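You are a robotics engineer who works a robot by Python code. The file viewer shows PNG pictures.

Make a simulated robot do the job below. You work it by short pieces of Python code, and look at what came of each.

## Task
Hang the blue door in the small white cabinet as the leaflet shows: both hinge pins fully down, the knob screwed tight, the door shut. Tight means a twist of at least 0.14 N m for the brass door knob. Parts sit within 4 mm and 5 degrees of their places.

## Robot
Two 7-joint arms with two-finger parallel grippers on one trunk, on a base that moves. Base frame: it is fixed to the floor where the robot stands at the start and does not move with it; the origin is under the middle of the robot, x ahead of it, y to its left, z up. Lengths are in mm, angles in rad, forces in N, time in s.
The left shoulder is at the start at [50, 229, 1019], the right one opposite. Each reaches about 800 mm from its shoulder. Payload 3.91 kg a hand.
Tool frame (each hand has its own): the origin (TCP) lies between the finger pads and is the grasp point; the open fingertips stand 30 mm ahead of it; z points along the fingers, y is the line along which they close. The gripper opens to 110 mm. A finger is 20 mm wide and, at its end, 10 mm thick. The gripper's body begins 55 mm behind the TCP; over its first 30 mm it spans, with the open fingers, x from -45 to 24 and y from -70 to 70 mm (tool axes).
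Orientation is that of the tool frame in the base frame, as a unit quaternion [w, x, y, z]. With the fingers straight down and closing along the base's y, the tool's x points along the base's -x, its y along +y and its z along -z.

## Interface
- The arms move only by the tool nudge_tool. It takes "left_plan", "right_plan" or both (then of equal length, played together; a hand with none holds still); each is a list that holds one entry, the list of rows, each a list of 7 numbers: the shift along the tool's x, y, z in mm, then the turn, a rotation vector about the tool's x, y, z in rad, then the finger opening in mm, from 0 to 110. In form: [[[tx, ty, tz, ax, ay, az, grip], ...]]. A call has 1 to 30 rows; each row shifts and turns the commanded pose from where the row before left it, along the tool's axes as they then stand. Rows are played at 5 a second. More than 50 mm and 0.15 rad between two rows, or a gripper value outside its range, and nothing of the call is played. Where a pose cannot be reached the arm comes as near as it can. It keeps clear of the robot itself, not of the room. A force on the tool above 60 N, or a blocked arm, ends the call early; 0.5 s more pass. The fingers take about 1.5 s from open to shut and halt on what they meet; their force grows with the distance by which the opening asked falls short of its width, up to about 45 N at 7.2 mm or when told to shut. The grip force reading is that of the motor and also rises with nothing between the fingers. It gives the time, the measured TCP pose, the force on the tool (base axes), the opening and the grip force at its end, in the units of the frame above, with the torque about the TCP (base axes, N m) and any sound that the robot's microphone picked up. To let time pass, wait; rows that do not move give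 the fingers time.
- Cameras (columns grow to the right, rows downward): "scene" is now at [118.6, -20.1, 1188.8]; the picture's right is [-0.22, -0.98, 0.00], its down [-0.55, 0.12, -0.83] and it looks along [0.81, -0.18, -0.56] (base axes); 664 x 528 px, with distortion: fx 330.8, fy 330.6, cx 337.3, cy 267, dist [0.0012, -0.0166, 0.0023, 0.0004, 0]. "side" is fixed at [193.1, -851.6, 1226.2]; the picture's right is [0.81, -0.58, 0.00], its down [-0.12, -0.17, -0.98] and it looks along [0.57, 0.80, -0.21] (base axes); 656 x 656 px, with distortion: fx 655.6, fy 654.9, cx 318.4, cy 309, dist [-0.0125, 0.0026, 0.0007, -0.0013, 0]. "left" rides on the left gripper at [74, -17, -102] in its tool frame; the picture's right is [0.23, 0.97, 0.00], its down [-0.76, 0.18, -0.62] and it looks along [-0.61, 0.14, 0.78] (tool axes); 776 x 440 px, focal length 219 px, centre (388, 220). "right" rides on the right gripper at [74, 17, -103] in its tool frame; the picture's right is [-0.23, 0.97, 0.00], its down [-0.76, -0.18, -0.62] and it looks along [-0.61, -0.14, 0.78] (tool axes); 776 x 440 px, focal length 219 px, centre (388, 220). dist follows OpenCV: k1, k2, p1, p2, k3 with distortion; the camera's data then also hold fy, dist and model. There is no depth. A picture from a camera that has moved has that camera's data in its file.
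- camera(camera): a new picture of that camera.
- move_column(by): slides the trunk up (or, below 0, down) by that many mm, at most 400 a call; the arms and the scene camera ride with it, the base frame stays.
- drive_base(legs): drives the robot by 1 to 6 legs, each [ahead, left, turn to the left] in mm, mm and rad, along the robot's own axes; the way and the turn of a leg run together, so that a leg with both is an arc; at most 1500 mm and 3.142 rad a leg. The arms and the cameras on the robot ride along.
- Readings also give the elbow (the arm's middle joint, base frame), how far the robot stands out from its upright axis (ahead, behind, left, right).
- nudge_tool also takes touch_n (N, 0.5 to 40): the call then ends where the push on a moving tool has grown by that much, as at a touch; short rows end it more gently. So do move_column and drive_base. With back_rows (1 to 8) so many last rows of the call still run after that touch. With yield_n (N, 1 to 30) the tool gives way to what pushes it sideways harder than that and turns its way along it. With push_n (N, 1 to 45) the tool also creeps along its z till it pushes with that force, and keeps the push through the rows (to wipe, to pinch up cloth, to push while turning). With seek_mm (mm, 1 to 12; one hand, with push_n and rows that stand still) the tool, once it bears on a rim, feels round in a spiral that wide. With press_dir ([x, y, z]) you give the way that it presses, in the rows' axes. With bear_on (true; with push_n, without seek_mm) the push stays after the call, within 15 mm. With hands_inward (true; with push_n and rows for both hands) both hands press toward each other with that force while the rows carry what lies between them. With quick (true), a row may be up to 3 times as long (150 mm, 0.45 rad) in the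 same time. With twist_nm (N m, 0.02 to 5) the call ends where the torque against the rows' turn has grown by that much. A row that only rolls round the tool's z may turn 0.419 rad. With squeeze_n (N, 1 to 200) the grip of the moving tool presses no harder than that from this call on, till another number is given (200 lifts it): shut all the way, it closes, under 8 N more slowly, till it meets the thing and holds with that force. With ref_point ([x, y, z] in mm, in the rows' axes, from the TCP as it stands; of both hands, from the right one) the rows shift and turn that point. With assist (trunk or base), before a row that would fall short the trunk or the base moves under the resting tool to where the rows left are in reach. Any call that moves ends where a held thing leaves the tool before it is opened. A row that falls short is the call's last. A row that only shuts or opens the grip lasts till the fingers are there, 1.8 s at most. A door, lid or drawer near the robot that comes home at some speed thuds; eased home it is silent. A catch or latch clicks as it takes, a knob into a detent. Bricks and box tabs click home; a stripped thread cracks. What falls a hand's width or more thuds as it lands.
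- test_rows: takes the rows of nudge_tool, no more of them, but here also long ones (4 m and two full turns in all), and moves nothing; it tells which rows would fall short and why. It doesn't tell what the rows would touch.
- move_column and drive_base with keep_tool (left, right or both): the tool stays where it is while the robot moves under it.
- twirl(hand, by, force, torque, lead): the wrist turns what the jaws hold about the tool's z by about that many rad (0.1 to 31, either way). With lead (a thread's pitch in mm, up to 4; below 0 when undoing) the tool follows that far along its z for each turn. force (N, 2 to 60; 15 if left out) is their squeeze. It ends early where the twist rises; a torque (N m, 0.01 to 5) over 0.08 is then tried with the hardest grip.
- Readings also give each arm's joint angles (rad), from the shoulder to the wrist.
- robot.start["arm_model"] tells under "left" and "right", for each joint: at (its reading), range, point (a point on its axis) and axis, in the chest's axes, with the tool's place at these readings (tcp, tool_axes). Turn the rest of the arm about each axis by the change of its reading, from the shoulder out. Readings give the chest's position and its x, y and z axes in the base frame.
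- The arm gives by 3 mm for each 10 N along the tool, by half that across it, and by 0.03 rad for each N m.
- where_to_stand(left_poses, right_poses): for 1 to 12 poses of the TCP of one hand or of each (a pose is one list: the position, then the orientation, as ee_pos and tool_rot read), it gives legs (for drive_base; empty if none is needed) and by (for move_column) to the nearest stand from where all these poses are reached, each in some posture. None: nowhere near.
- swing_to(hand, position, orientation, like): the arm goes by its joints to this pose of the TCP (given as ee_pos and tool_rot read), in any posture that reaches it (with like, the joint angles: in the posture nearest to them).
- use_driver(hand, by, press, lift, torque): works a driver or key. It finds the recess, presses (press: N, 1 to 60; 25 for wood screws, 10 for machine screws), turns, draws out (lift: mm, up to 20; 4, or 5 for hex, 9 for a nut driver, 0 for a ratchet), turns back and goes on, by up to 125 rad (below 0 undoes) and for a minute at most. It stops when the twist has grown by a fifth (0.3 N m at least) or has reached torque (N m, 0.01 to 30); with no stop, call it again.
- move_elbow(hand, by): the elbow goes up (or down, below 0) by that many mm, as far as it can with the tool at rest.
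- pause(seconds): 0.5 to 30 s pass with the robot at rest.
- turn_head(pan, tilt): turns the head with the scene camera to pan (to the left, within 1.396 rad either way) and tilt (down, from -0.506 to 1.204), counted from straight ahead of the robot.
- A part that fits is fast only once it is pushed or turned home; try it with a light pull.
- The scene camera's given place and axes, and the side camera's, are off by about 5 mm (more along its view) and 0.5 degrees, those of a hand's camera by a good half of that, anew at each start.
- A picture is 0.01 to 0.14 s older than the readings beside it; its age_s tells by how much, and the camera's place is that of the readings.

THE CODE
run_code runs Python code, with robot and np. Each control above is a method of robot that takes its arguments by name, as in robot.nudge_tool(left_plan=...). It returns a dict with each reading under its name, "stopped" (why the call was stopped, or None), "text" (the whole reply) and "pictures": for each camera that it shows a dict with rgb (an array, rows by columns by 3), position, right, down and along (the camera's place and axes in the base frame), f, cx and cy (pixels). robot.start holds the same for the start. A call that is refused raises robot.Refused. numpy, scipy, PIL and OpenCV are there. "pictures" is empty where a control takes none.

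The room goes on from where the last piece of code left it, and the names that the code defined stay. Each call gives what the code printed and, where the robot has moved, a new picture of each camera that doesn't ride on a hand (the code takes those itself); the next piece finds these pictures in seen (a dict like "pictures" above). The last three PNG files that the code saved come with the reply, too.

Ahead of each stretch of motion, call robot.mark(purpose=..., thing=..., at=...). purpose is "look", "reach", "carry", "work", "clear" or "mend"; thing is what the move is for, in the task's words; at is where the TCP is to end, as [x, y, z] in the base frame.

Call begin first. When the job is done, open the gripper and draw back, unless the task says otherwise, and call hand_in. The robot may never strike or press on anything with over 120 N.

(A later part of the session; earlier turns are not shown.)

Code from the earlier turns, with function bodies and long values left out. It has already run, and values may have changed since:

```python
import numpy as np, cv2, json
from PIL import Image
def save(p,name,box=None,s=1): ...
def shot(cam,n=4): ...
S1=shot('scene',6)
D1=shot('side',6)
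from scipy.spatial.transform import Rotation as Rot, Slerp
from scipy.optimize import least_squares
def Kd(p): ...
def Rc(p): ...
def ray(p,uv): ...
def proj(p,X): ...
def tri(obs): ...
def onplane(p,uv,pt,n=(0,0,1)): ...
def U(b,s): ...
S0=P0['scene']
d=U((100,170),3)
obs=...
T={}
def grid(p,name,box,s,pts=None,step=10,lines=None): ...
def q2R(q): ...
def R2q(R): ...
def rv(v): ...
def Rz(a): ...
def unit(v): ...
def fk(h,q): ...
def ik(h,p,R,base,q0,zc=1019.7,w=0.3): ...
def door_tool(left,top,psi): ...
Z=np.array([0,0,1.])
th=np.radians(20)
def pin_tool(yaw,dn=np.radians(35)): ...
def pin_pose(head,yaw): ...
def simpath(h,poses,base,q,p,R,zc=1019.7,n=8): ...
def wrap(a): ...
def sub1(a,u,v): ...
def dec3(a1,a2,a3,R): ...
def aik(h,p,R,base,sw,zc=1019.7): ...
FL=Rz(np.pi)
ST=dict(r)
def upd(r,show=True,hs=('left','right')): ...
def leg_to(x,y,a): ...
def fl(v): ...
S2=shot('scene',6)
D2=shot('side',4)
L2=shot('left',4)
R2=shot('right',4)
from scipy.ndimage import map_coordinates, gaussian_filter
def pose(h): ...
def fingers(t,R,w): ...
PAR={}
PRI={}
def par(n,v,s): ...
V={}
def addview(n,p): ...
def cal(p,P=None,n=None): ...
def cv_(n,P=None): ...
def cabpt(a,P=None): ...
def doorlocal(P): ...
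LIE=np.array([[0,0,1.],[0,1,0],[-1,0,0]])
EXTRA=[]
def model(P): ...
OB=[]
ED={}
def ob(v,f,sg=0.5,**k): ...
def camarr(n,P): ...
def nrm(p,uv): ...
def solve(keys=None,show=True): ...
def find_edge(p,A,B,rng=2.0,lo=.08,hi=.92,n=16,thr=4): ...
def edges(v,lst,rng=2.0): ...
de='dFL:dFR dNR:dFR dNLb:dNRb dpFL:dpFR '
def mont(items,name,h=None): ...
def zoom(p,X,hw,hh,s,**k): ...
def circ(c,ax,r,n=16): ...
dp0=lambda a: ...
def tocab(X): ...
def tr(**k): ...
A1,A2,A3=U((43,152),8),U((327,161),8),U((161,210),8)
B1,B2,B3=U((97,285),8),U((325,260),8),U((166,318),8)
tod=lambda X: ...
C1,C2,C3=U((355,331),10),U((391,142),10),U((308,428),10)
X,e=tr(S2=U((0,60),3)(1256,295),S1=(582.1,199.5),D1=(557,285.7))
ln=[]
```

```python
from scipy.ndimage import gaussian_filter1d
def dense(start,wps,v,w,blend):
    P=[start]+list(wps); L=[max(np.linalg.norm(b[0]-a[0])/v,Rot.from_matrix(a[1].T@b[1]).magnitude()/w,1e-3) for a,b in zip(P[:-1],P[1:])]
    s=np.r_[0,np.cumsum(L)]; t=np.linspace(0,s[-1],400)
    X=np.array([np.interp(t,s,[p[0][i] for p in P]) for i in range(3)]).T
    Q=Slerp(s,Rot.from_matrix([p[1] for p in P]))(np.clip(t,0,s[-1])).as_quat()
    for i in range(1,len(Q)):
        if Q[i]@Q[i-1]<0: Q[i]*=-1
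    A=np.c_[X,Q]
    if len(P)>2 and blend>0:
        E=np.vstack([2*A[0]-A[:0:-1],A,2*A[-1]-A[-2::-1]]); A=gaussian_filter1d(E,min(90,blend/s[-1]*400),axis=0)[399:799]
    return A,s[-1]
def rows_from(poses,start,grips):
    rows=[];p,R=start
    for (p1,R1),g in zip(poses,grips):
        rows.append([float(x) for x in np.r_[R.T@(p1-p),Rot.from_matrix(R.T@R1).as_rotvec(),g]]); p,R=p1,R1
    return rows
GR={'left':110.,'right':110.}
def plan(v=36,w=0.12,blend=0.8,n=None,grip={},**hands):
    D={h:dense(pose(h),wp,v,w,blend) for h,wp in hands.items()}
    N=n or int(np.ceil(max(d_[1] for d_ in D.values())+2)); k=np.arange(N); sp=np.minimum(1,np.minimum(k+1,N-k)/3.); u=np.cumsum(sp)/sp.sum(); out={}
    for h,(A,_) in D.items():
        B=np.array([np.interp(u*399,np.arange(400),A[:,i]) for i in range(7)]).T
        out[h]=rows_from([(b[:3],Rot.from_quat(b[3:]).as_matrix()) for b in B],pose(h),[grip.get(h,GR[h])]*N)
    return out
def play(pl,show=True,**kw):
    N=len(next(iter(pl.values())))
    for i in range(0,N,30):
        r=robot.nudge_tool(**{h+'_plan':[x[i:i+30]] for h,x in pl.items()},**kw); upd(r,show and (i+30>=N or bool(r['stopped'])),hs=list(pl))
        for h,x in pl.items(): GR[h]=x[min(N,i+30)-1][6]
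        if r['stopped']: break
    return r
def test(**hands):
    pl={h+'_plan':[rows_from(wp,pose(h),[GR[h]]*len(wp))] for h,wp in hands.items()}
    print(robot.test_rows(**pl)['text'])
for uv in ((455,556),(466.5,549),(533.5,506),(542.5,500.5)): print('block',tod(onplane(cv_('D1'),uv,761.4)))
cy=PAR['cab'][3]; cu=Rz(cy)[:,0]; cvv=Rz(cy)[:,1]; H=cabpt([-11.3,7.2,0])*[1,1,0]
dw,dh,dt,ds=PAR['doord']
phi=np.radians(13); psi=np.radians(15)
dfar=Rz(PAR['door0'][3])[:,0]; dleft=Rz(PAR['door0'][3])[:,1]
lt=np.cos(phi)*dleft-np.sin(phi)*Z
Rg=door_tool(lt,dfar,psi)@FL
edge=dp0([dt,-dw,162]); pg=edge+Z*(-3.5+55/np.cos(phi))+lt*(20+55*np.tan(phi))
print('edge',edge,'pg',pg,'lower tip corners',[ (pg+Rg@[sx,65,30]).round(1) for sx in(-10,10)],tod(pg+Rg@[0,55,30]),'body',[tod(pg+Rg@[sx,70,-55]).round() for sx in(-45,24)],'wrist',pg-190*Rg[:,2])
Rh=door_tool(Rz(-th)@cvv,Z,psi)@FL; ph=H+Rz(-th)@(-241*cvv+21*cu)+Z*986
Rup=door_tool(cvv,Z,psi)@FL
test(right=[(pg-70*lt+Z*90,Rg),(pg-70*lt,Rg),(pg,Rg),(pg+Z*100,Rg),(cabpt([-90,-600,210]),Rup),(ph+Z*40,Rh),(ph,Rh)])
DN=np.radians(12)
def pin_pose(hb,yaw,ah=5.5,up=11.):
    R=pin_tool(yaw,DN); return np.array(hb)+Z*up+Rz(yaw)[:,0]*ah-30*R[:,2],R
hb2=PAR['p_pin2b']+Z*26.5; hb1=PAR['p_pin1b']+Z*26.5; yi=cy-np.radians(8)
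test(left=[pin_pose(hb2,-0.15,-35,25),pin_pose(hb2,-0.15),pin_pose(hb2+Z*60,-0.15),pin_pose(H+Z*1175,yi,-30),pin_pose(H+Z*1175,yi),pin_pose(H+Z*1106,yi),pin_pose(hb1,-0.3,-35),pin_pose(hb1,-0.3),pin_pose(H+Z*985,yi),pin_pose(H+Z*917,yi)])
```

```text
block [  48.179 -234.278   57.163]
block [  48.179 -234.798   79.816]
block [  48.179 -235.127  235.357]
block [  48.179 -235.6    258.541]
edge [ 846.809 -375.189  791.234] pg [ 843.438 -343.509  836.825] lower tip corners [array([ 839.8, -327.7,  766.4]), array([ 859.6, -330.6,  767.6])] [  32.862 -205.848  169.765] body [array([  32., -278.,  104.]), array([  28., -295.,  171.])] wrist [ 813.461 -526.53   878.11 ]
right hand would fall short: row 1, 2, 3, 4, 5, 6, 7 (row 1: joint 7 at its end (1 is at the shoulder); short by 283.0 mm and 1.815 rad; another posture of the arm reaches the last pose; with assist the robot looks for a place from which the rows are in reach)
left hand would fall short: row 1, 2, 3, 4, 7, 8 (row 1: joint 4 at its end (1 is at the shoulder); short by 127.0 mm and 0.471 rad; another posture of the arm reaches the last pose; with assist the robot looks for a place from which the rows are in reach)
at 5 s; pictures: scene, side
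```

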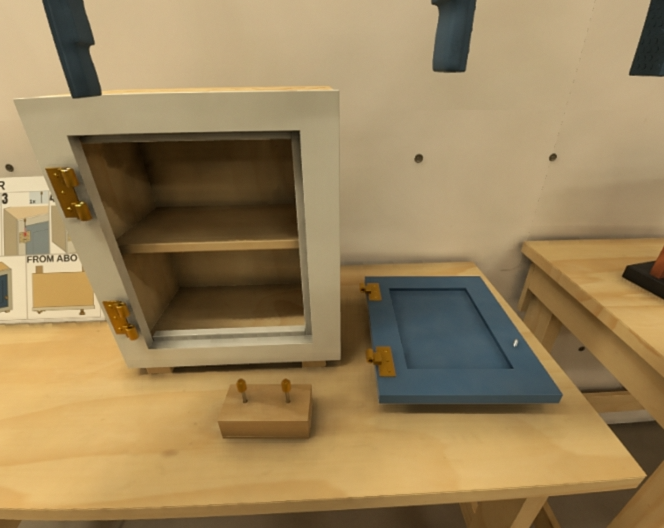

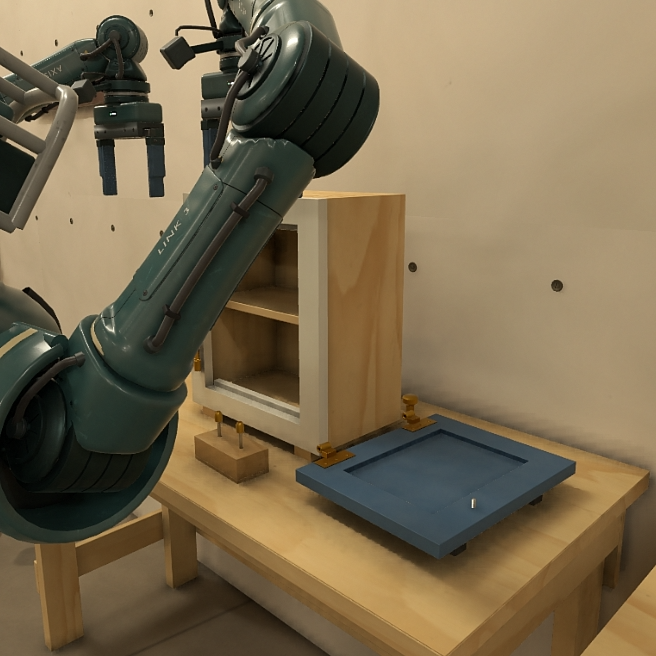

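```python
def curbase(): c=ST['chest position']; a=ST['chest axes'][0]; return (c[0],c[1],np.arctan2(a[1],a[0])),c[2]
def wfk(h,q):
    b,zc=curbase(); B=Rz(b[2]); o=np.array([b[0],b[1],zc]); p,R,pts=fk(h,q); return B@p+o,B@R,pts@B.T+o
def sols(h,p,R,sws=(-30,0,30),b=None,zc=None,mn=-0.05):
    b0,z0=curbase()
    for sw in sws:
        for mg,q,e,w in aik(h,p,R,b or b0,np.radians(sw),zc or z0):
            if mg>mn: print('  ',sw,'%.2f'%mg,q.round(2),e.round(),w.round())
print('right pre'); sols('right',pg-70*lt,Rg)
print('right hang'); sols('right',ph,Rh,(-45,-30,-15,0))
for yw in(-0.15,-0.4,-0.6):
    print('left pre',yw); sols('left',*pin_pose(hb2,yw,-30,20))
    print('left pin1',yw); sols('left',*pin_pose(hb1,yw,-20,20),(0,))
print('left up');sols('left',*pin_pose(H+Z*1175,yi)); print('left low');sols('left',*pin_pose(H+Z*917,yi))
def jpath(h,q1,n=6):
    q0=np.array(ST[h+'_joint angles']); out=[]
    for s in np.linspace(0,1,n+1)[1:-1]:
        p,R,pts=wfk(h,q0+(q1-q0)*s); out.append((p,Rot.from_matrix(R).as_matrix())); print(h,p.round(),R[:,2].round(2),'elb',pts[3].round(),'wr',pts[5].round())
    return out
b,zc=curbase()
qr=aik('right',pg-70*lt+Z*60,Rg,b,0,zc)[0][1]; wr=jpath('right',qr)
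test(right=wr+[(pg-70*lt+Z*60,Rg),(pg-70*lt,Rg),(pg,Rg),(pg+Z*100,Rg),(cabpt([-90,-600,210]),Rup),(ph+Z*40,Rh),(ph,Rh)])
```

```text
right pre
   -30 0.50 [ 0.79  0.96 -0.49  0.86 -0.78  1.5  -0.04] [ 523. -550.  902.] [ 821. -594.  894.]
   0 0.62 [ 1.11  1.1  -1.25  0.86 -0.28  1.39 -0.23] [ 527. -569.  955.] [ 821. -594.  894.]
   0 0.00 [ 1.11  1.1  -1.25  0.86  2.86 -1.39  2.92] [ 527. -569.  955.] [ 821. -594.  894.]
   30 0.43 [ 1.57  1.08 -2.14  0.86  0.23  1.38 -0.45] [ 545. -561. 1008.] [ 821. -594.  894.]
   30 -0.05 [ 1.57  1.08 -2.14  0.86 -2.91 -1.38  2.69] [ 545. -561. 1008.] [ 821. -594.  894.]
right hang
   -45 0.45 [ 0.61  0.53 -0.71  2.06 -1.71  0.27 -0.48] [ 523. -442.  803.] [ 626. -193.  937.]
   -45 0.34 [ 0.61  0.53 -0.71  2.06  1.43 -0.27  2.67] [ 523. -442.  803.] [ 626. -193.  937.]
   -30 0.45 [ 0.81  0.68 -0.96  2.06 -1.93  0.05 -0.13] [ 552. -473.  854.] [ 626. -193.  937.]
   -30 -0.02 [ 0.81  0.68 -0.96  2.06  1.21 -0.05  3.02] [ 552. -473.  854.] [ 626. -193.  937.]
   -15 0.45 [ 1.08  0.77 -1.28  2.06 -1.43 -0.18 -0.5 ] [ 576. -489.  913.] [ 626. -193.  937.]
   -15 0.36 [ 1.08  0.77 -1.28  2.06  1.72  0.18  2.64] [ 576. -489.  913.] [ 626. -193.  937.]
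   0 0.45 [ 1.39  0.8  -1.64  2.06 -1.41 -0.41 -0.38] [ 594. -490.  976.] [ 626. -193.  937.]
   0 0.24 [ 1.39  0.8  -1.64  2.06  1.73  0.41  2.76] [ 594. -490.  976.] [ 626. -193.  937.]
left pre -0.15
   -30 0.05 [ 0.74  0.65 -1.41  2.46 -0.42 -1.34  1.25] [340. 309. 830.] [400.  22. 893.]
   -30 0.05 [ 0.74  0.65 -1.41  2.46  2.72  1.34 -1.89] [340. 309. 830.] [400.  22. 893.]
   0 0.05 [ 1.34  0.59 -1.96  2.46 -0.33 -1.52  1.72] [422. 316. 949.] [400.  22. 893.]
   0 0.05 [ 1.34  0.59 -1.96  2.46  2.81  1.52 -1.42] [422. 316. 949.] [400.  22. 893.]
   30 0.05 [ 1.78  0.32 -2.36  2.46 -0.16 -1.65  2.2 ] [ 476.  253. 1069.] [400.  22. 893.]
left pin1 -0.15
   0 0.02 [ 1.26  0.88 -1.87  2.5  -0.39 -1.26  1.67] [347. 370. 948.] [403.  80. 893.]
   0 0.02 [ 1.26  0.88 -1.87  2.5   2.76  1.26 -1.48] [347. 370. 948.] [403.  80. 893.]
left pre -0.4
   -30 0.06 [ 0.53  0.82 -1.08  2.46 -0.16 -0.85  1.01] [274. 338. 830.] [416.  80. 893.]
   0 0.06 [ 1.26  0.87 -1.85  2.46 -0.38 -0.99  1.62] [350. 368. 949.] [416.  80. 893.]
   0 0.06 [ 1.26  0.87 -1.85  2.46  2.76  0.99 -1.52] [350. 368. 949.] [416.  80. 893.]
   30 0.06 [ 1.82  0.61 -2.43  2.46 -0.46 -1.2   2.14] [ 419.  324. 1069.] [416.  80. 893.]
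   30 0.06 [ 1.82  0.61 -2.43  2.46  2.68  1.2  -1.01] [ 419.  324. 1069.] [416.  80. 893.]
left pin1 -0.4
   0 0.07 [ 1.12  1.11 -1.66  2.44 -0.38 -0.72  1.57] [278. 395. 949.] [419. 136. 893.]
   0 0.07 [ 1.12  1.11 -1.66  2.44  2.76  0.72 -1.57] [278. 395. 949.] [419. 136. 893.]
left pre -0.6
   -30 0.13 [ 0.4   0.87 -0.83  2.38  0.32 -0.55  0.58] [245. 344. 829.] [440. 123. 893.]
   -30 0.04 [ 0.4   0.87 -0.83  2.38 -2.82  0.55 -2.56] [245. 344. 829.] [440. 123. 893.]
   0 0.13 [ 1.19  1.02 -1.71  2.38 -0.34 -0.56  1.54] [307. 387. 950.] [440. 123. 893.]
   0 0.06 [ 1.19  1.02 -1.71  2.38  2.8   0.56 -1.6 ] [307. 387. 950.] [440. 123. 893.]
   30 0.10 [ 1.87  0.78 -2.46  2.38 -0.7  -0.81  2.22] [ 377.  357. 1071.] [440. 123. 893.]
   30 0.10 [ 1.87  0.78 -2.46  2.38  2.44  0.81 -0.92] [ 377.  357. 1071.] [440. 123. 893.]
left pin1 -0.6
   0 0.17 [ 1.01  1.2  -1.48  2.34 -0.28 -0.32  1.46] [249. 401. 951.] [442. 177. 893.]
   0 0.00 [ 1.01  1.2  -1.48  2.34  2.86  0.32 -1.68] [249. 401. 951.] [442. 177. 893.]
left up
   -30 0.51 [ 1.56  0.99 -0.76  2.    1.   -1.26  0.69] [ 325.  388. 1031.] [ 476.  224. 1232.]
   -30 0.51 [ 1.56  0.99 -0.76  2.   -2.15  1.26 -2.45] [ 325.  388. 1031.] [ 476.  224. 1232.]
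   0 0.51 [ 2.42  1.12 -1.82  2.    1.15 -0.86  0.94] [ 245.  388. 1130.] [ 476.  224. 1232.]
   0 0.51 [ 2.42  1.12 -1.82  2.   -1.99  0.86 -2.2 ] [ 245.  388. 1130.] [ 476.  224. 1232.]
   0 0.43 [-0.72  2.02  1.32  2.    1.15 -0.86  0.94] [ 245.  388. 1130.] [ 476.  224. 1232.]
   0 0.43 [-0.72  2.02  1.32  2.   -1.99  0.86 -2.2 ] [ 245.  388. 1130.] [ 476.  224. 1232.]
   30 0.26 [-0.11  2.3   0.5   2.    1.2  -0.45  1.22] [ 194.  327. 1230.] [ 476.  224. 1232.]
   30 0.26 [-0.11  2.3   0.5   2.   -1.94  0.45 -1.92] [ 194.  327. 1230.] [ 476.  224. 1232.]
left low
   -30 0.25 [ 0.43  0.98 -0.4   2.26  0.34 -0.87  0.79] [236. 367. 863.] [476. 224. 974.]
   -30 0.07 [ 0.43  0.98 -0.4   2.26 -2.8   0.87 -2.36] [236. 367. 863.] [476. 224. 974.]
   0 0.25 [ 1.32  1.28 -1.47  2.26  0.1  -0.76  1.44] [240. 408. 995.] [476. 224. 974.]
   30 0.25 [-0.78  2.12  0.46  2.26 -0.2  -0.78  2.13] [ 273.  384. 1127.] [476. 224. 974.]
right [ 613. -205. 1197.] [-0.22  0.26 -0.94] elb [ 515. -474. 1225.] wr [ 655. -254. 1375.]
right [ 669. -209. 1164.] [-0.37  0.51 -0.78] elb [ 550. -491. 1171.] wr [ 739. -305. 1312.]
right [ 728. -229. 1120.] [-0.4   0.72 -0.57] elb [ 566. -511. 1114.] wr [ 803. -365. 1228.]
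right [ 783. -269. 1061.] [-0.3   0.88 -0.37] elb [ 565. -533. 1061.] wr [ 840. -435. 1132.]
right [ 827. -329.  990.] [-0.1   0.96 -0.25] elb [ 549. -557. 1017.] wr [ 846. -513. 1037.]
every row is in reach
at 5 s; pictures: scene, side
```

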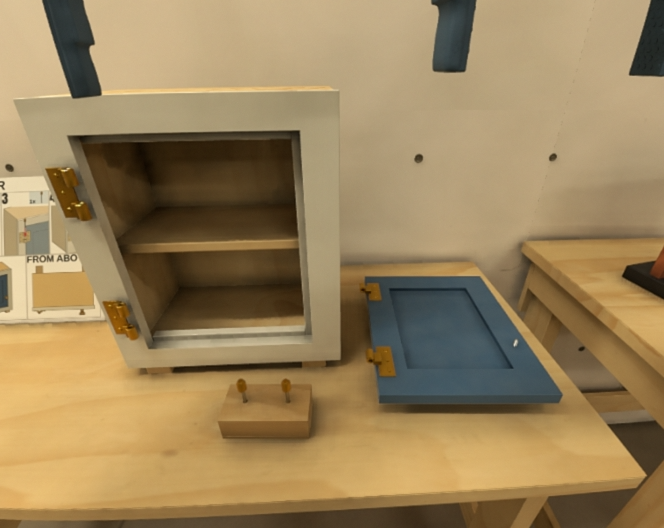

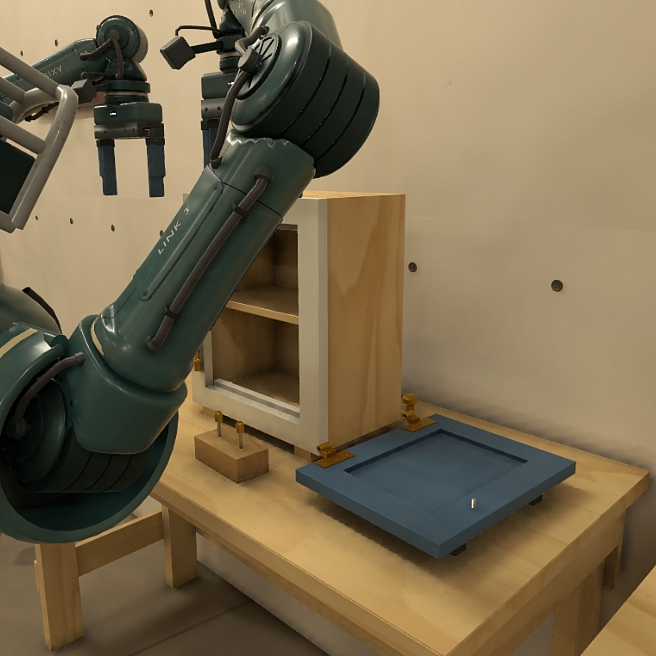

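```python
t,R=pose('left'); c=cal(L2); Rcam=Rc(c); o=c['position']
def box(o,R,lo,hi):
    out=[]
    for z in(lo[2],hi[2]): out.append([o+R@[x,y,z] for x,y in((lo[0],lo[1]),(hi[0],lo[1]),(hi[0],hi[1]),(lo[0],hi[1]),(lo[0],lo[1]))])
    for x in(lo[0],hi[0]):
        for y in(lo[1],hi[1]): out.append([o+R@[x,y,lo[2]],o+R@[x,y,hi[2]]])
    return out
grid(cv_('D2'),'a.png',(20,0,260,210),5,lines=box(o,Rcam,(-21,-21,-23),(21,21,0))+box(cal(R2)['position'],Rc(cal(R2)),(-21,-21,-23),(21,21,0))+[circ(t-190*R[:,2],D2['along'],45)],step=20)
DN=np.radians(14)
pp,Rp_=pin_pose(hb2,-0.4,-45,45)
sols('left',pp,Rp_,(-15,0,15),zc=zc+60)
ql=[s for s in aik('left',pp,Rp_,b,0,zc+60) if s[1][5]<0][0][1]
q0=np.array(ST['left_joint angles'])
for s in np.linspace(0,1,11):
    p,R,pts=wfk('left',q0+(ql-q0)*s); p=p+Z*60
    G=np.array([p+R@a for a in([0,65,30],[0,-65,30],[95,-17,-100],[-45,70,-55],[-45,-70,-55])]); print(p.round(),tocab(p).round(),'max u',tocab(G)[:,0].max().round(),'min z',G[:,2].min().round(),'wr',(pts[5]+Z*60).round())
```

```text
-15 0.08 [ 0.79  0.93 -1.48  2.44 -0.39 -0.87  1.35] [292. 364. 938.] [404.  86. 925.]
   -15 0.08 [ 0.79  0.93 -1.48  2.44  2.76  0.87 -1.79] [292. 364. 938.] [404.  86. 925.]
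   0 0.08 [ 1.18  0.9  -1.89  2.44 -0.48 -0.97  1.64] [337. 371. 994.] [404.  86. 925.]
   0 0.08 [ 1.18  0.9  -1.89  2.44  2.66  0.97 -1.5 ] [337. 371. 994.] [404.  86. 925.]
   15 0.08 [ 1.5   0.78 -2.23  2.44 -0.53 -1.09  1.89] [ 381.  358. 1051.] [404.  86. 925.]
   15 0.08 [ 1.5   0.78 -2.23  2.44  2.61  1.09 -1.25] [ 381.  358. 1051.] [404.  86. 925.]
[ 545.  123. 1273.] [-166.  -74.  452.] max u -115.0 min z 1243.0 wr [ 545.  123. 1463.]
[ 594.   92. 1206.] [-123. -112.  385.] max u -53.0 min z 1165.0 wr [ 586.  129. 1393.]
[ 626.   58. 1144.] [ -97. -151.  323.] max u -16.0 min z 1099.0 wr [ 611.  132. 1319.]
[ 644.   23. 1090.] [ -85. -189.  269.] max u -5.0 min z 1053.0 wr [ 622.  132. 1244.]
[ 652.   -9. 1046.] [ -82. -221.  225.] max u -16.0 min z 1021.0 wr [ 619.  129. 1173.]
[ 652.  -32. 1011.] [ -86. -244.  190.] max u -28.0 min z 965.0 wr [ 603.  124. 1107.]
[647. -45. 982.] [ -93. -256.  161.] max u -25.0 min z 918.0 wr [ 576.  117. 1049.]
[638. -47. 957.] [-102. -256.  135.] max u -54.0 min z 886.0 wr [ 540.  110. 1001.]
[625. -37. 932.] [-113. -244.  111.] max u -64.0 min z 872.0 wr [498. 101. 964.]
[604. -16. 906.] [-131. -220.   85.] max u -66.0 min z 833.0 wr [451.  93. 939.]
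[574.  14. 879.] [-156. -186.   58.] max u -96.0 min z 811.0 wr [404.  86. 925.]
at 5 s; pictures: a.png
```

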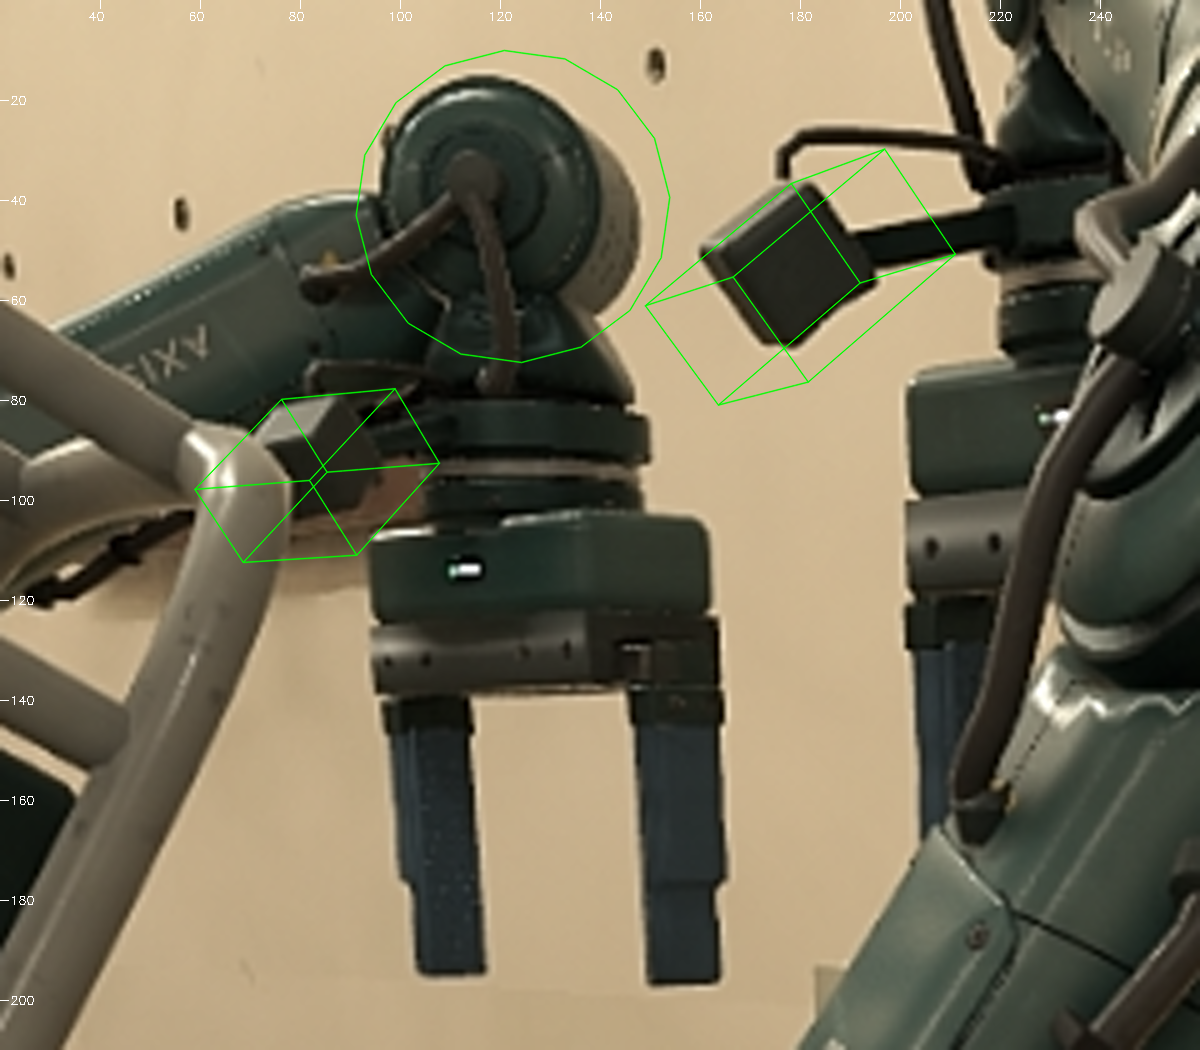

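```python
yp=-0.55
pp,Rp_=pin_pose(hb2,yp,-28,22)
ql=[s for s in aik('left',pp,Rp_,b,0,zc) if s[1][5]<0][0][1]; print(ql)
wl=[]
for s in np.linspace(0,1,11)[1:-1]:
    ss=np.ones(7)*s; ss[3]=1-(1-s)**1.7
    p,R,pts=wfk('left',q0+(ql-q0)*ss); wl.append((p,Rot.from_matrix(R).as_matrix()))
    G=np.array([p+R@a for a in([0,65,30],[0,-65,30],[95,-17,-100],[-45,70,-55],[-45,-70,-55])]); print(p.round(),'max u',tocab(G)[:,0].max().round(),'min z',G[:,2].min().round(),'wr',(pts[5]).round())
test(left=wl+[(pp,Rp_),pin_pose(hb2,yp),pin_pose(hb2+Z*60,yp),pin_pose(H+Z*1175,yi,-30),pin_pose(H+Z*1175,yi),pin_pose(H+Z*1106,yi),pin_pose(hb1,yp,-25),pin_pose(hb1,yp),pin_pose(H+Z*985,yi),pin_pose(H+Z*917,yi)])
pl=plan(left=wl+[(pp,Rp_)],right=wr+[(pg-72*lt+Z*70,Rg),(pg-70*lt+Z*14,Rg)],w=0.14,grip={'left':30})
print(len(pl['left']),[ (np.linalg.norm(np.array(x)[:,:3],axis=1).max(),np.linalg.norm(np.array(x)[:,3:6],axis=1).max()) for x in pl.values()])
def integ(h,rows):
    p,R=pose(h); out=[]
    for r_ in rows: p=p+R@r_[:3]; R=R@rv(r_[3:6]); out.append((p,R))
    return out
A_,B_=integ('left',pl['left']),integ('right',pl['right'])
print(min(np.linalg.norm(a[0]-c[0]) for a,c in zip(A_,B_)))
test(left=A_[1::2]+[pin_pose(hb2,yp)],right=B_[1::2]+[(pg,Rg)])
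```

```text
[ 1.241  0.986 -1.736  2.413 -0.247 -0.671  1.501]
[ 573.   84. 1138.] max u -76.0 min z 1100.0 wr [ 576.  115. 1326.]
[ 579.   41. 1073.] max u -61.0 min z 1032.0 wr [ 588.  108. 1251.]
[ 571.   -2. 1024.] max u -70.0 min z 992.0 wr [ 586.  103. 1181.]
[557. -39. 991.] max u -101.0 min z 961.0 wr [ 573.  100. 1120.]
[547. -66. 972.] max u -116.0 min z 923.0 wr [ 552.   98. 1068.]
[544. -81. 961.] max u -102.0 min z 896.0 wr [ 528.   97. 1024.]
[550. -82. 950.] max u -111.0 min z 881.0 wr [502.  98. 987.]
[565. -66. 932.] max u -132.0 min z 874.0 wr [477. 101. 956.]
[581. -34. 902.] max u -89.0 min z 825.0 wr [455. 105. 929.]
every row is in reach
39 [(np.float64(34.81217167917721), np.float64(0.1395925490062455)), (np.float64(21.91220922415985), np.float64(0.10021360921174183))]
266.1271240546432
every row is in reach
at 5 s; pictures: scene, side
```

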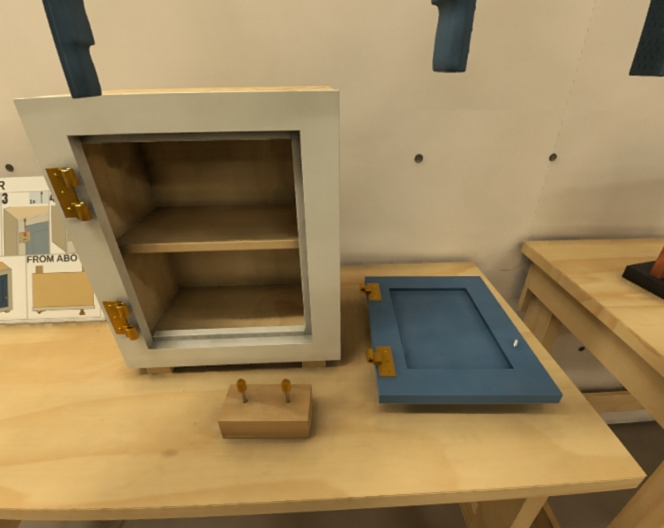

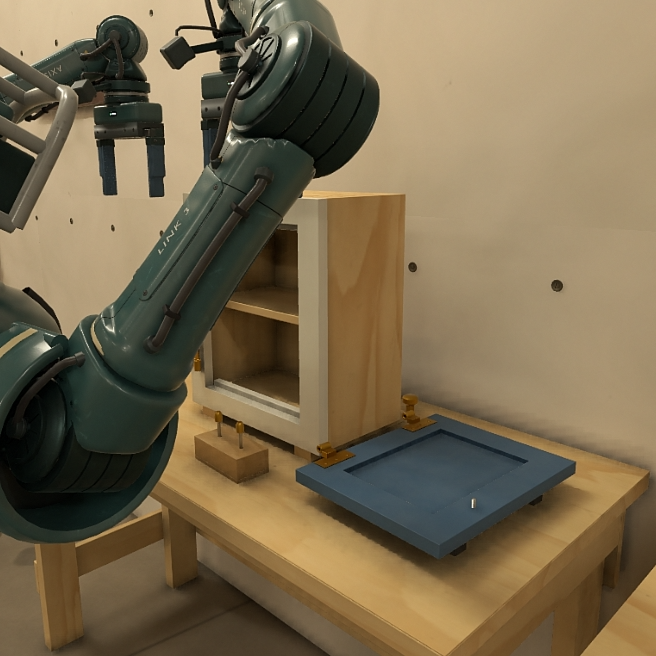

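```python
sm=onplane(cv_('S0'),(498,191),820); print('sample base',sm)
assert np.linalg.norm(sm[:2]-[821,-594])>130
robot.mark(purpose='reach',thing='blue door (right hand) and hinge pin (left hand)',at=fl(pg))
r=play({h:x[:30] for h,x in pl.items()})
el=np.linalg.norm(pose('left')[0]-A_[29][0]); er=np.linalg.norm(pose('right')[0]-B_[29][0]); print(el,er)
def snap(tag,cams=('scene','side','left','right'),n=3):
    for c in cams:
        p=shot(c,n); p['cam']=c; p['hands']={h:pose(h) for h in('left','right')}; p['w']={h:ST[h+'_gripper_width'] for h in('left','right')}
        PIC[dict(scene='S',side='D',left='L',right='R')[c]+tag]=p
PIC={}
if not r['stopped'] and el<10 and er<10:
    r=play({h:x[30:] for h,x in pl.items()})
print(pose('left')[0]-A_[-1][0],pose('right')[0]-B_[-1][0])
snap('3')
def doorlines(f):
    D_=doorlocal(PAR); g=lambda s:[f(D_[k]) for k in s.split()]
    return [g('NL NR FR FL NL'),g('NLb NRb FRb FLb NLb'),g('pNL pNR pFR pFL pNL')]
ln=[]
for k in('p_pin1b','p_pin2b'):
    for dz,r_ in((0,3),(26.5,6),(38.5,6)): ln.append(circ(PAR[k]+Z*dz,Z,r_))
grid(cal(PIC['L3']),'a.png',(0,0,776,440),2,step=40,lines=ln)
grid(cal(PIC['R3']),'b.png',(0,0,776,440),2,step=40,lines=doorlines(dp0));
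```

```text
sample base [ 926.125 -695.425  820.   ]
t 11.4 stopped: None base [214.7, -130.7, 0.247] chest z 1019.1
  left [565.7, -60.3, 928.2] [0.663, 0.62, 0.417, -0.043] F [-0.7, -0.1, -0.3] M [-0.02, 0.0, -0.01] w 30.1 0.0 q [ 1.15  0.91 -1.4   2.36  0.65 -0.22 -0.29] elb [337. 371. 936.]
  right [827.1, -336.3, 987.0] [-0.6, 0.751, 0.239, 0.135] F [-0.8, -0.6, 0.8] M [0.0, -0.01, 0.01] w 110.1 0.1 q [ 1.94  1.03 -2.17  1.03  0.08  1.45 -0.65] elb [ 548. -551. 1073.]
  >> left joints allow a turn about the tool's z of: [4.887, -4.363]
  >> right joints allow a turn about the tool's z of: [3.665, -2.443]
2.1189236198915307 1.430478498289552
t 13.8 stopped: None base [214.7, -130.7, 0.247] chest z 1019.1
  left [592.0, 15.7, 855.9] [0.593, 0.215, 0.757, -0.169] F [-0.3, -0.6, 0.0] M [-0.02, -0.06, -0.02] w 30.1 0.0 q [ 0.32  0.77 -0.74  2.41  0.34 -0.69  0.49] elb [242. 324. 806.]
  right [851.8, -412.9, 866.3] [-0.62, 0.781, -0.038, 0.072] F [0.9, 0.3, -0.2] M [-0.01, 0.0, 0.02] w 110.1 0.1 q [ 1.6   1.09 -2.12  0.88  0.2   1.38 -0.42] elb [ 544. -566. 1015.]
  >> left joints allow a turn about the tool's z of: [5.236, -2.443]
  >> right joints allow a turn about the tool's z of: [3.491, -2.618]
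[-1.28   0.896 -0.407] [ 1.145 -1.568 -0.272]
at 14 s; pictures: scene, side, a.png, b.png
```

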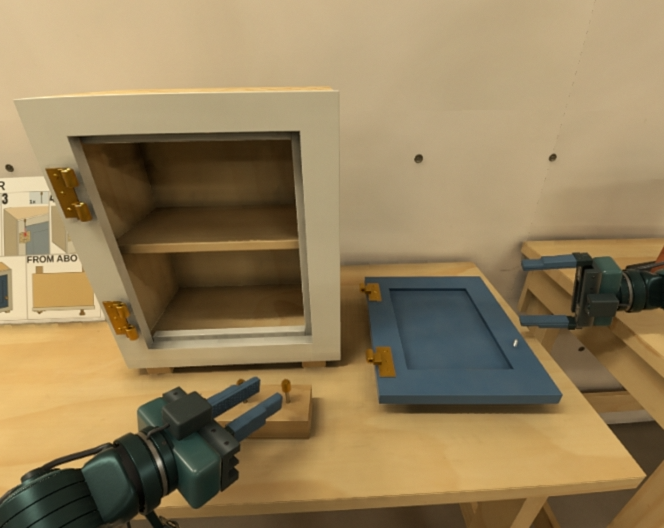

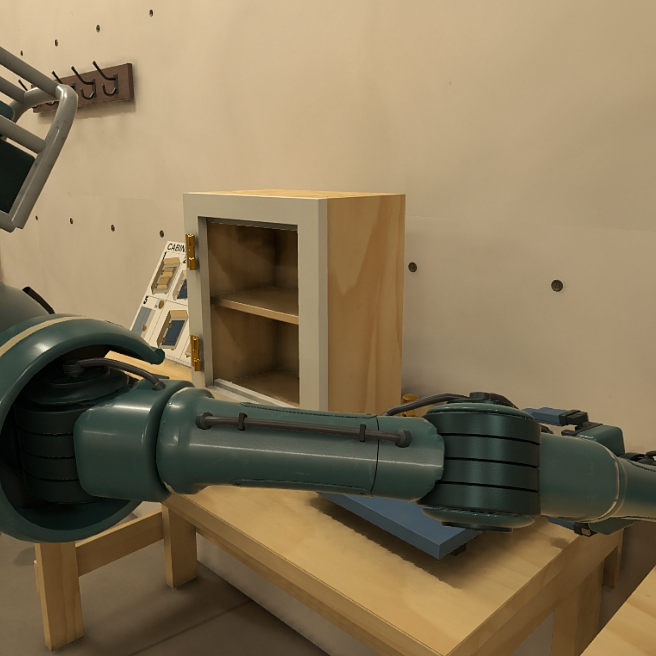

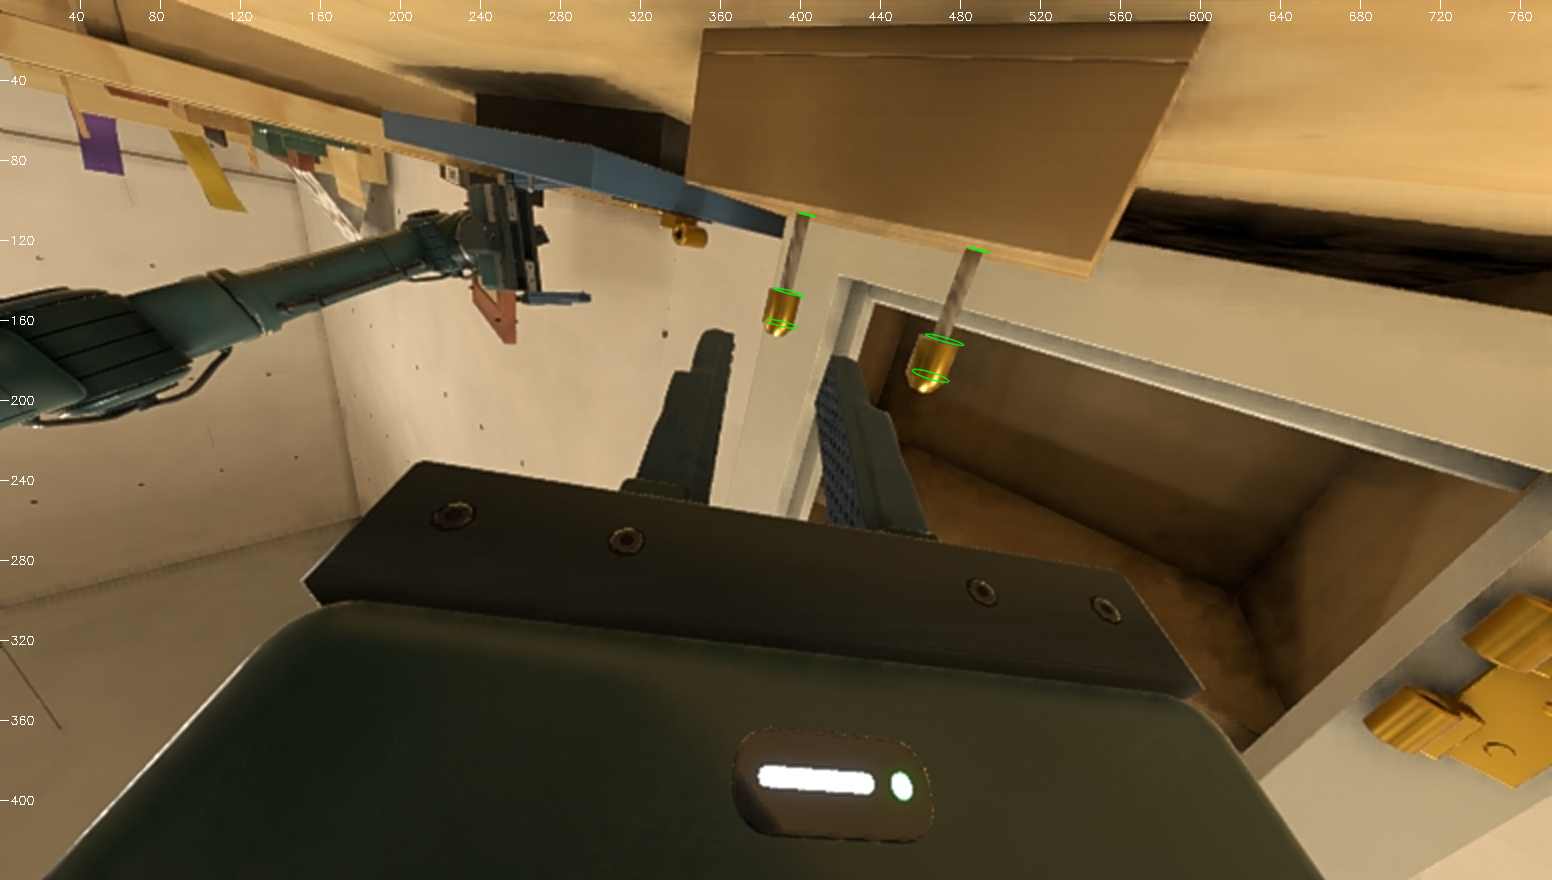

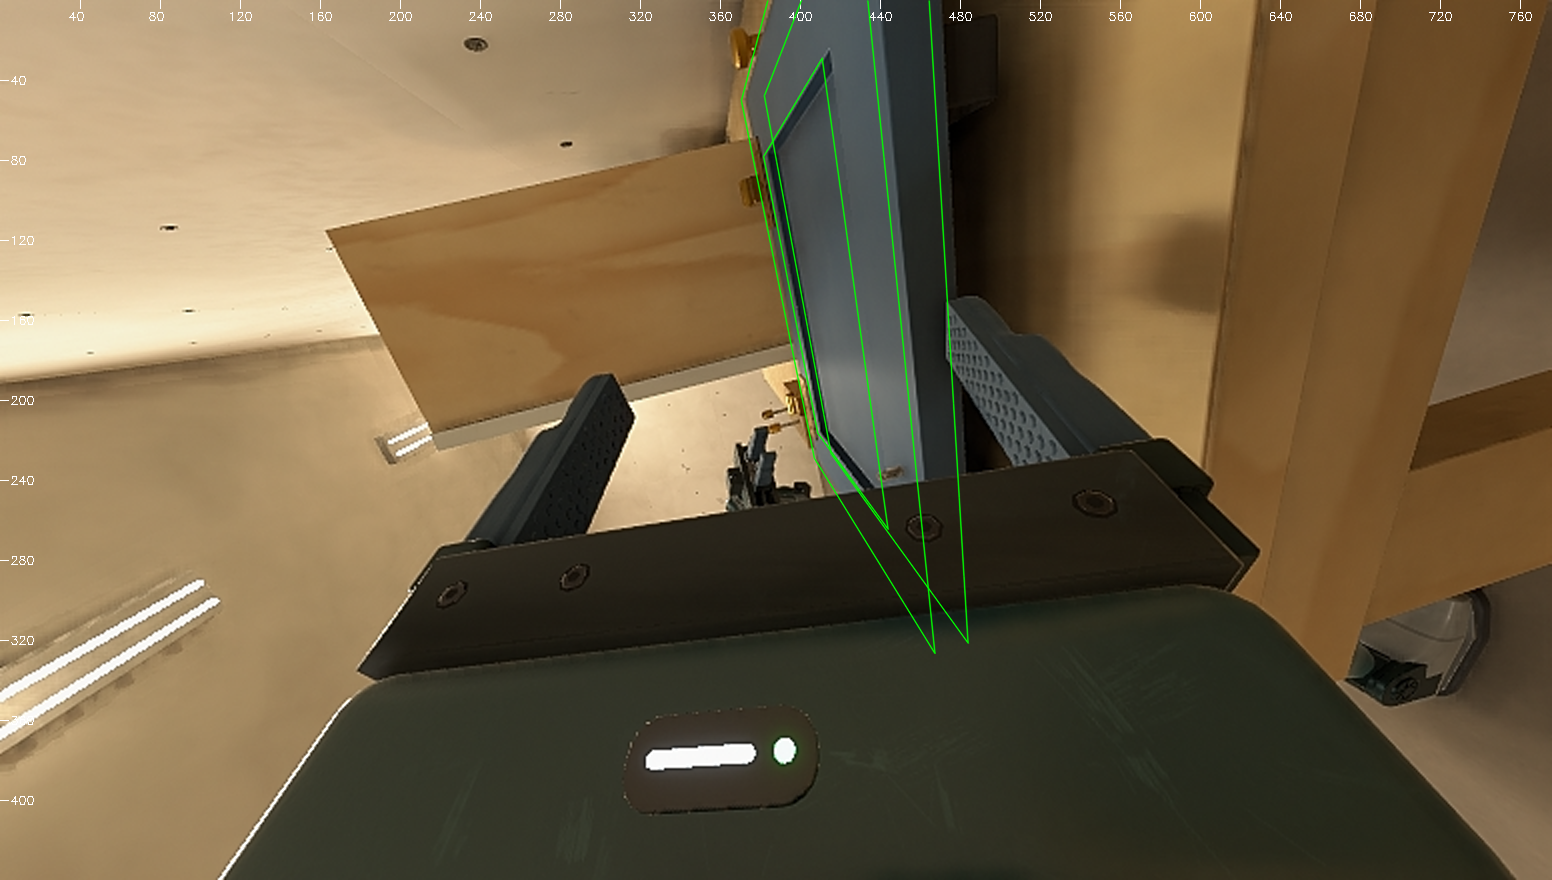

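```python
for n in('L3','R3','S3'): addview(n,PIC[n])
h2=U((0,0),2)
ob('R3',h2,0.6,kTR=(326,231),TR=(438,450),dpFR=(829,50))
ob('L3',h2,0.6,BR=(838,275) ) if False else None
ob('L3',h2,0.6,oBR=(838,275),dNRb=(383,111),dNR=(384,139),dNLb=(594,145))
solve(show=False)
edges('R3','kTR:kBR kTR:TR TR:BR:.5:.95 dNR:dFR:.4:.85 dNRb:dFRb:.62:.85',2.5)
edges('L3','dNLb:dNRb dNL:dNR:.0:.3 TR:BR:.65:.88 oTR:oBR:.9:.99',2.5)
edges('S3','TL:BL:.05:.4 TR:BR oTL:oTR oTR:oBR dFL:dFR dNR:dFR dNLb:dNRb')
solve()
X,e=tr(R3=(368.5,24),D1=(410.3,397.5)); print('knob top',X,tocab(X),e)
ln=[]
for k in('p_pin1b','p_pin2b'):
    for dz,r_ in((0,3),(26.5,6),(38.5,6)): ln.append(circ(PAR[k]+Z*dz,Z,r_))
grid(cv_('L3'),'a.png',(330,90,510,210),8,step=10)
fg=fingers(*pose('left'),30)+fingers(*pose('right'),110)
mont([grid(cv_('S3'),None,(190,360,310,450),7,lines=fg),grid(cv_('S3'),None,(510,245,600,335),7,lines=fg)],'b.png')
mont([grid(cv_('R3'),None,(340,0,420,110),7),grid(cv_('L3'),None,(666,285,776,400),7)],'c.png')
```

```text
cost 165.7 1441
scene [ 5.95   1.001  7.316 -0.002 -0.     0.009] +- [0.652 0.696 0.746 0.001 0.001 0.001]
side [ 0.312 -1.911 -4.629 -0.003  0.001  0.006] +- [1.439 1.111 1.412 0.001 0.001 0.001]
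left [-1.185 -0.88   3.058 -0.001 -0.003 -0.002] +- [0.582 0.662 0.717 0.001 0.001 0.001]
right [ 1.344  2.226  2.154 -0.004 -0.005 -0.006] +- [0.682 0.726 0.802 0.001 0.001 0.001]
cab [697.442 221.993 819.844   0.163] +- [0.592 0.595 0.614 0.002]
cabd [258.456 319.717  44.996  39.45  206.838] +- [0.434 0.502 0.153 0.209 0.487]
door0 [ 659.526 -141.136  808.066    0.107] +- [0.412 0.496 0.552 0.001]
doord [254.54  314.017  18.501  47.359] +- [0.419 0.512 0.134 0.215]
table [ 608.95  -480.184  759.447    0.16  1299.237  551.781] +- [0.799 0.883 0.813 0.001 2.356 1.537]
fing [ 0.838  9.721 29.888  8.498] +- [0.306 0.303 0.551 0.876]
p_stud [ 780.657 -360.381  819.728] +- [0.933 0.827 0.835]
p_pin1b [636.078  44.102 798.882] +- [0.958 0.716 1.001]
p_pin2b [642.348 -15.54  799.075] +- [0.963 0.648 1.014]
p_blkNRb [615.854 -49.028 762.298] +- [0.939 0.781 1.013]
p_blkNLb [603.461  69.608 761.66 ] +- [1.051 0.797 1.111]
  out D1 TL [-1.3  0. ]
  out S0 TL [-1.5 -0.5]
  out S0 oBR [0.7 1.3]
knob top [1028.843   15.294  788.27 ] [ 293.451 -257.754  -31.573] [[-0.0, -0.0], [-0.0, 0.0]]
at 14 s; pictures: a.png, b.png, c.png
```

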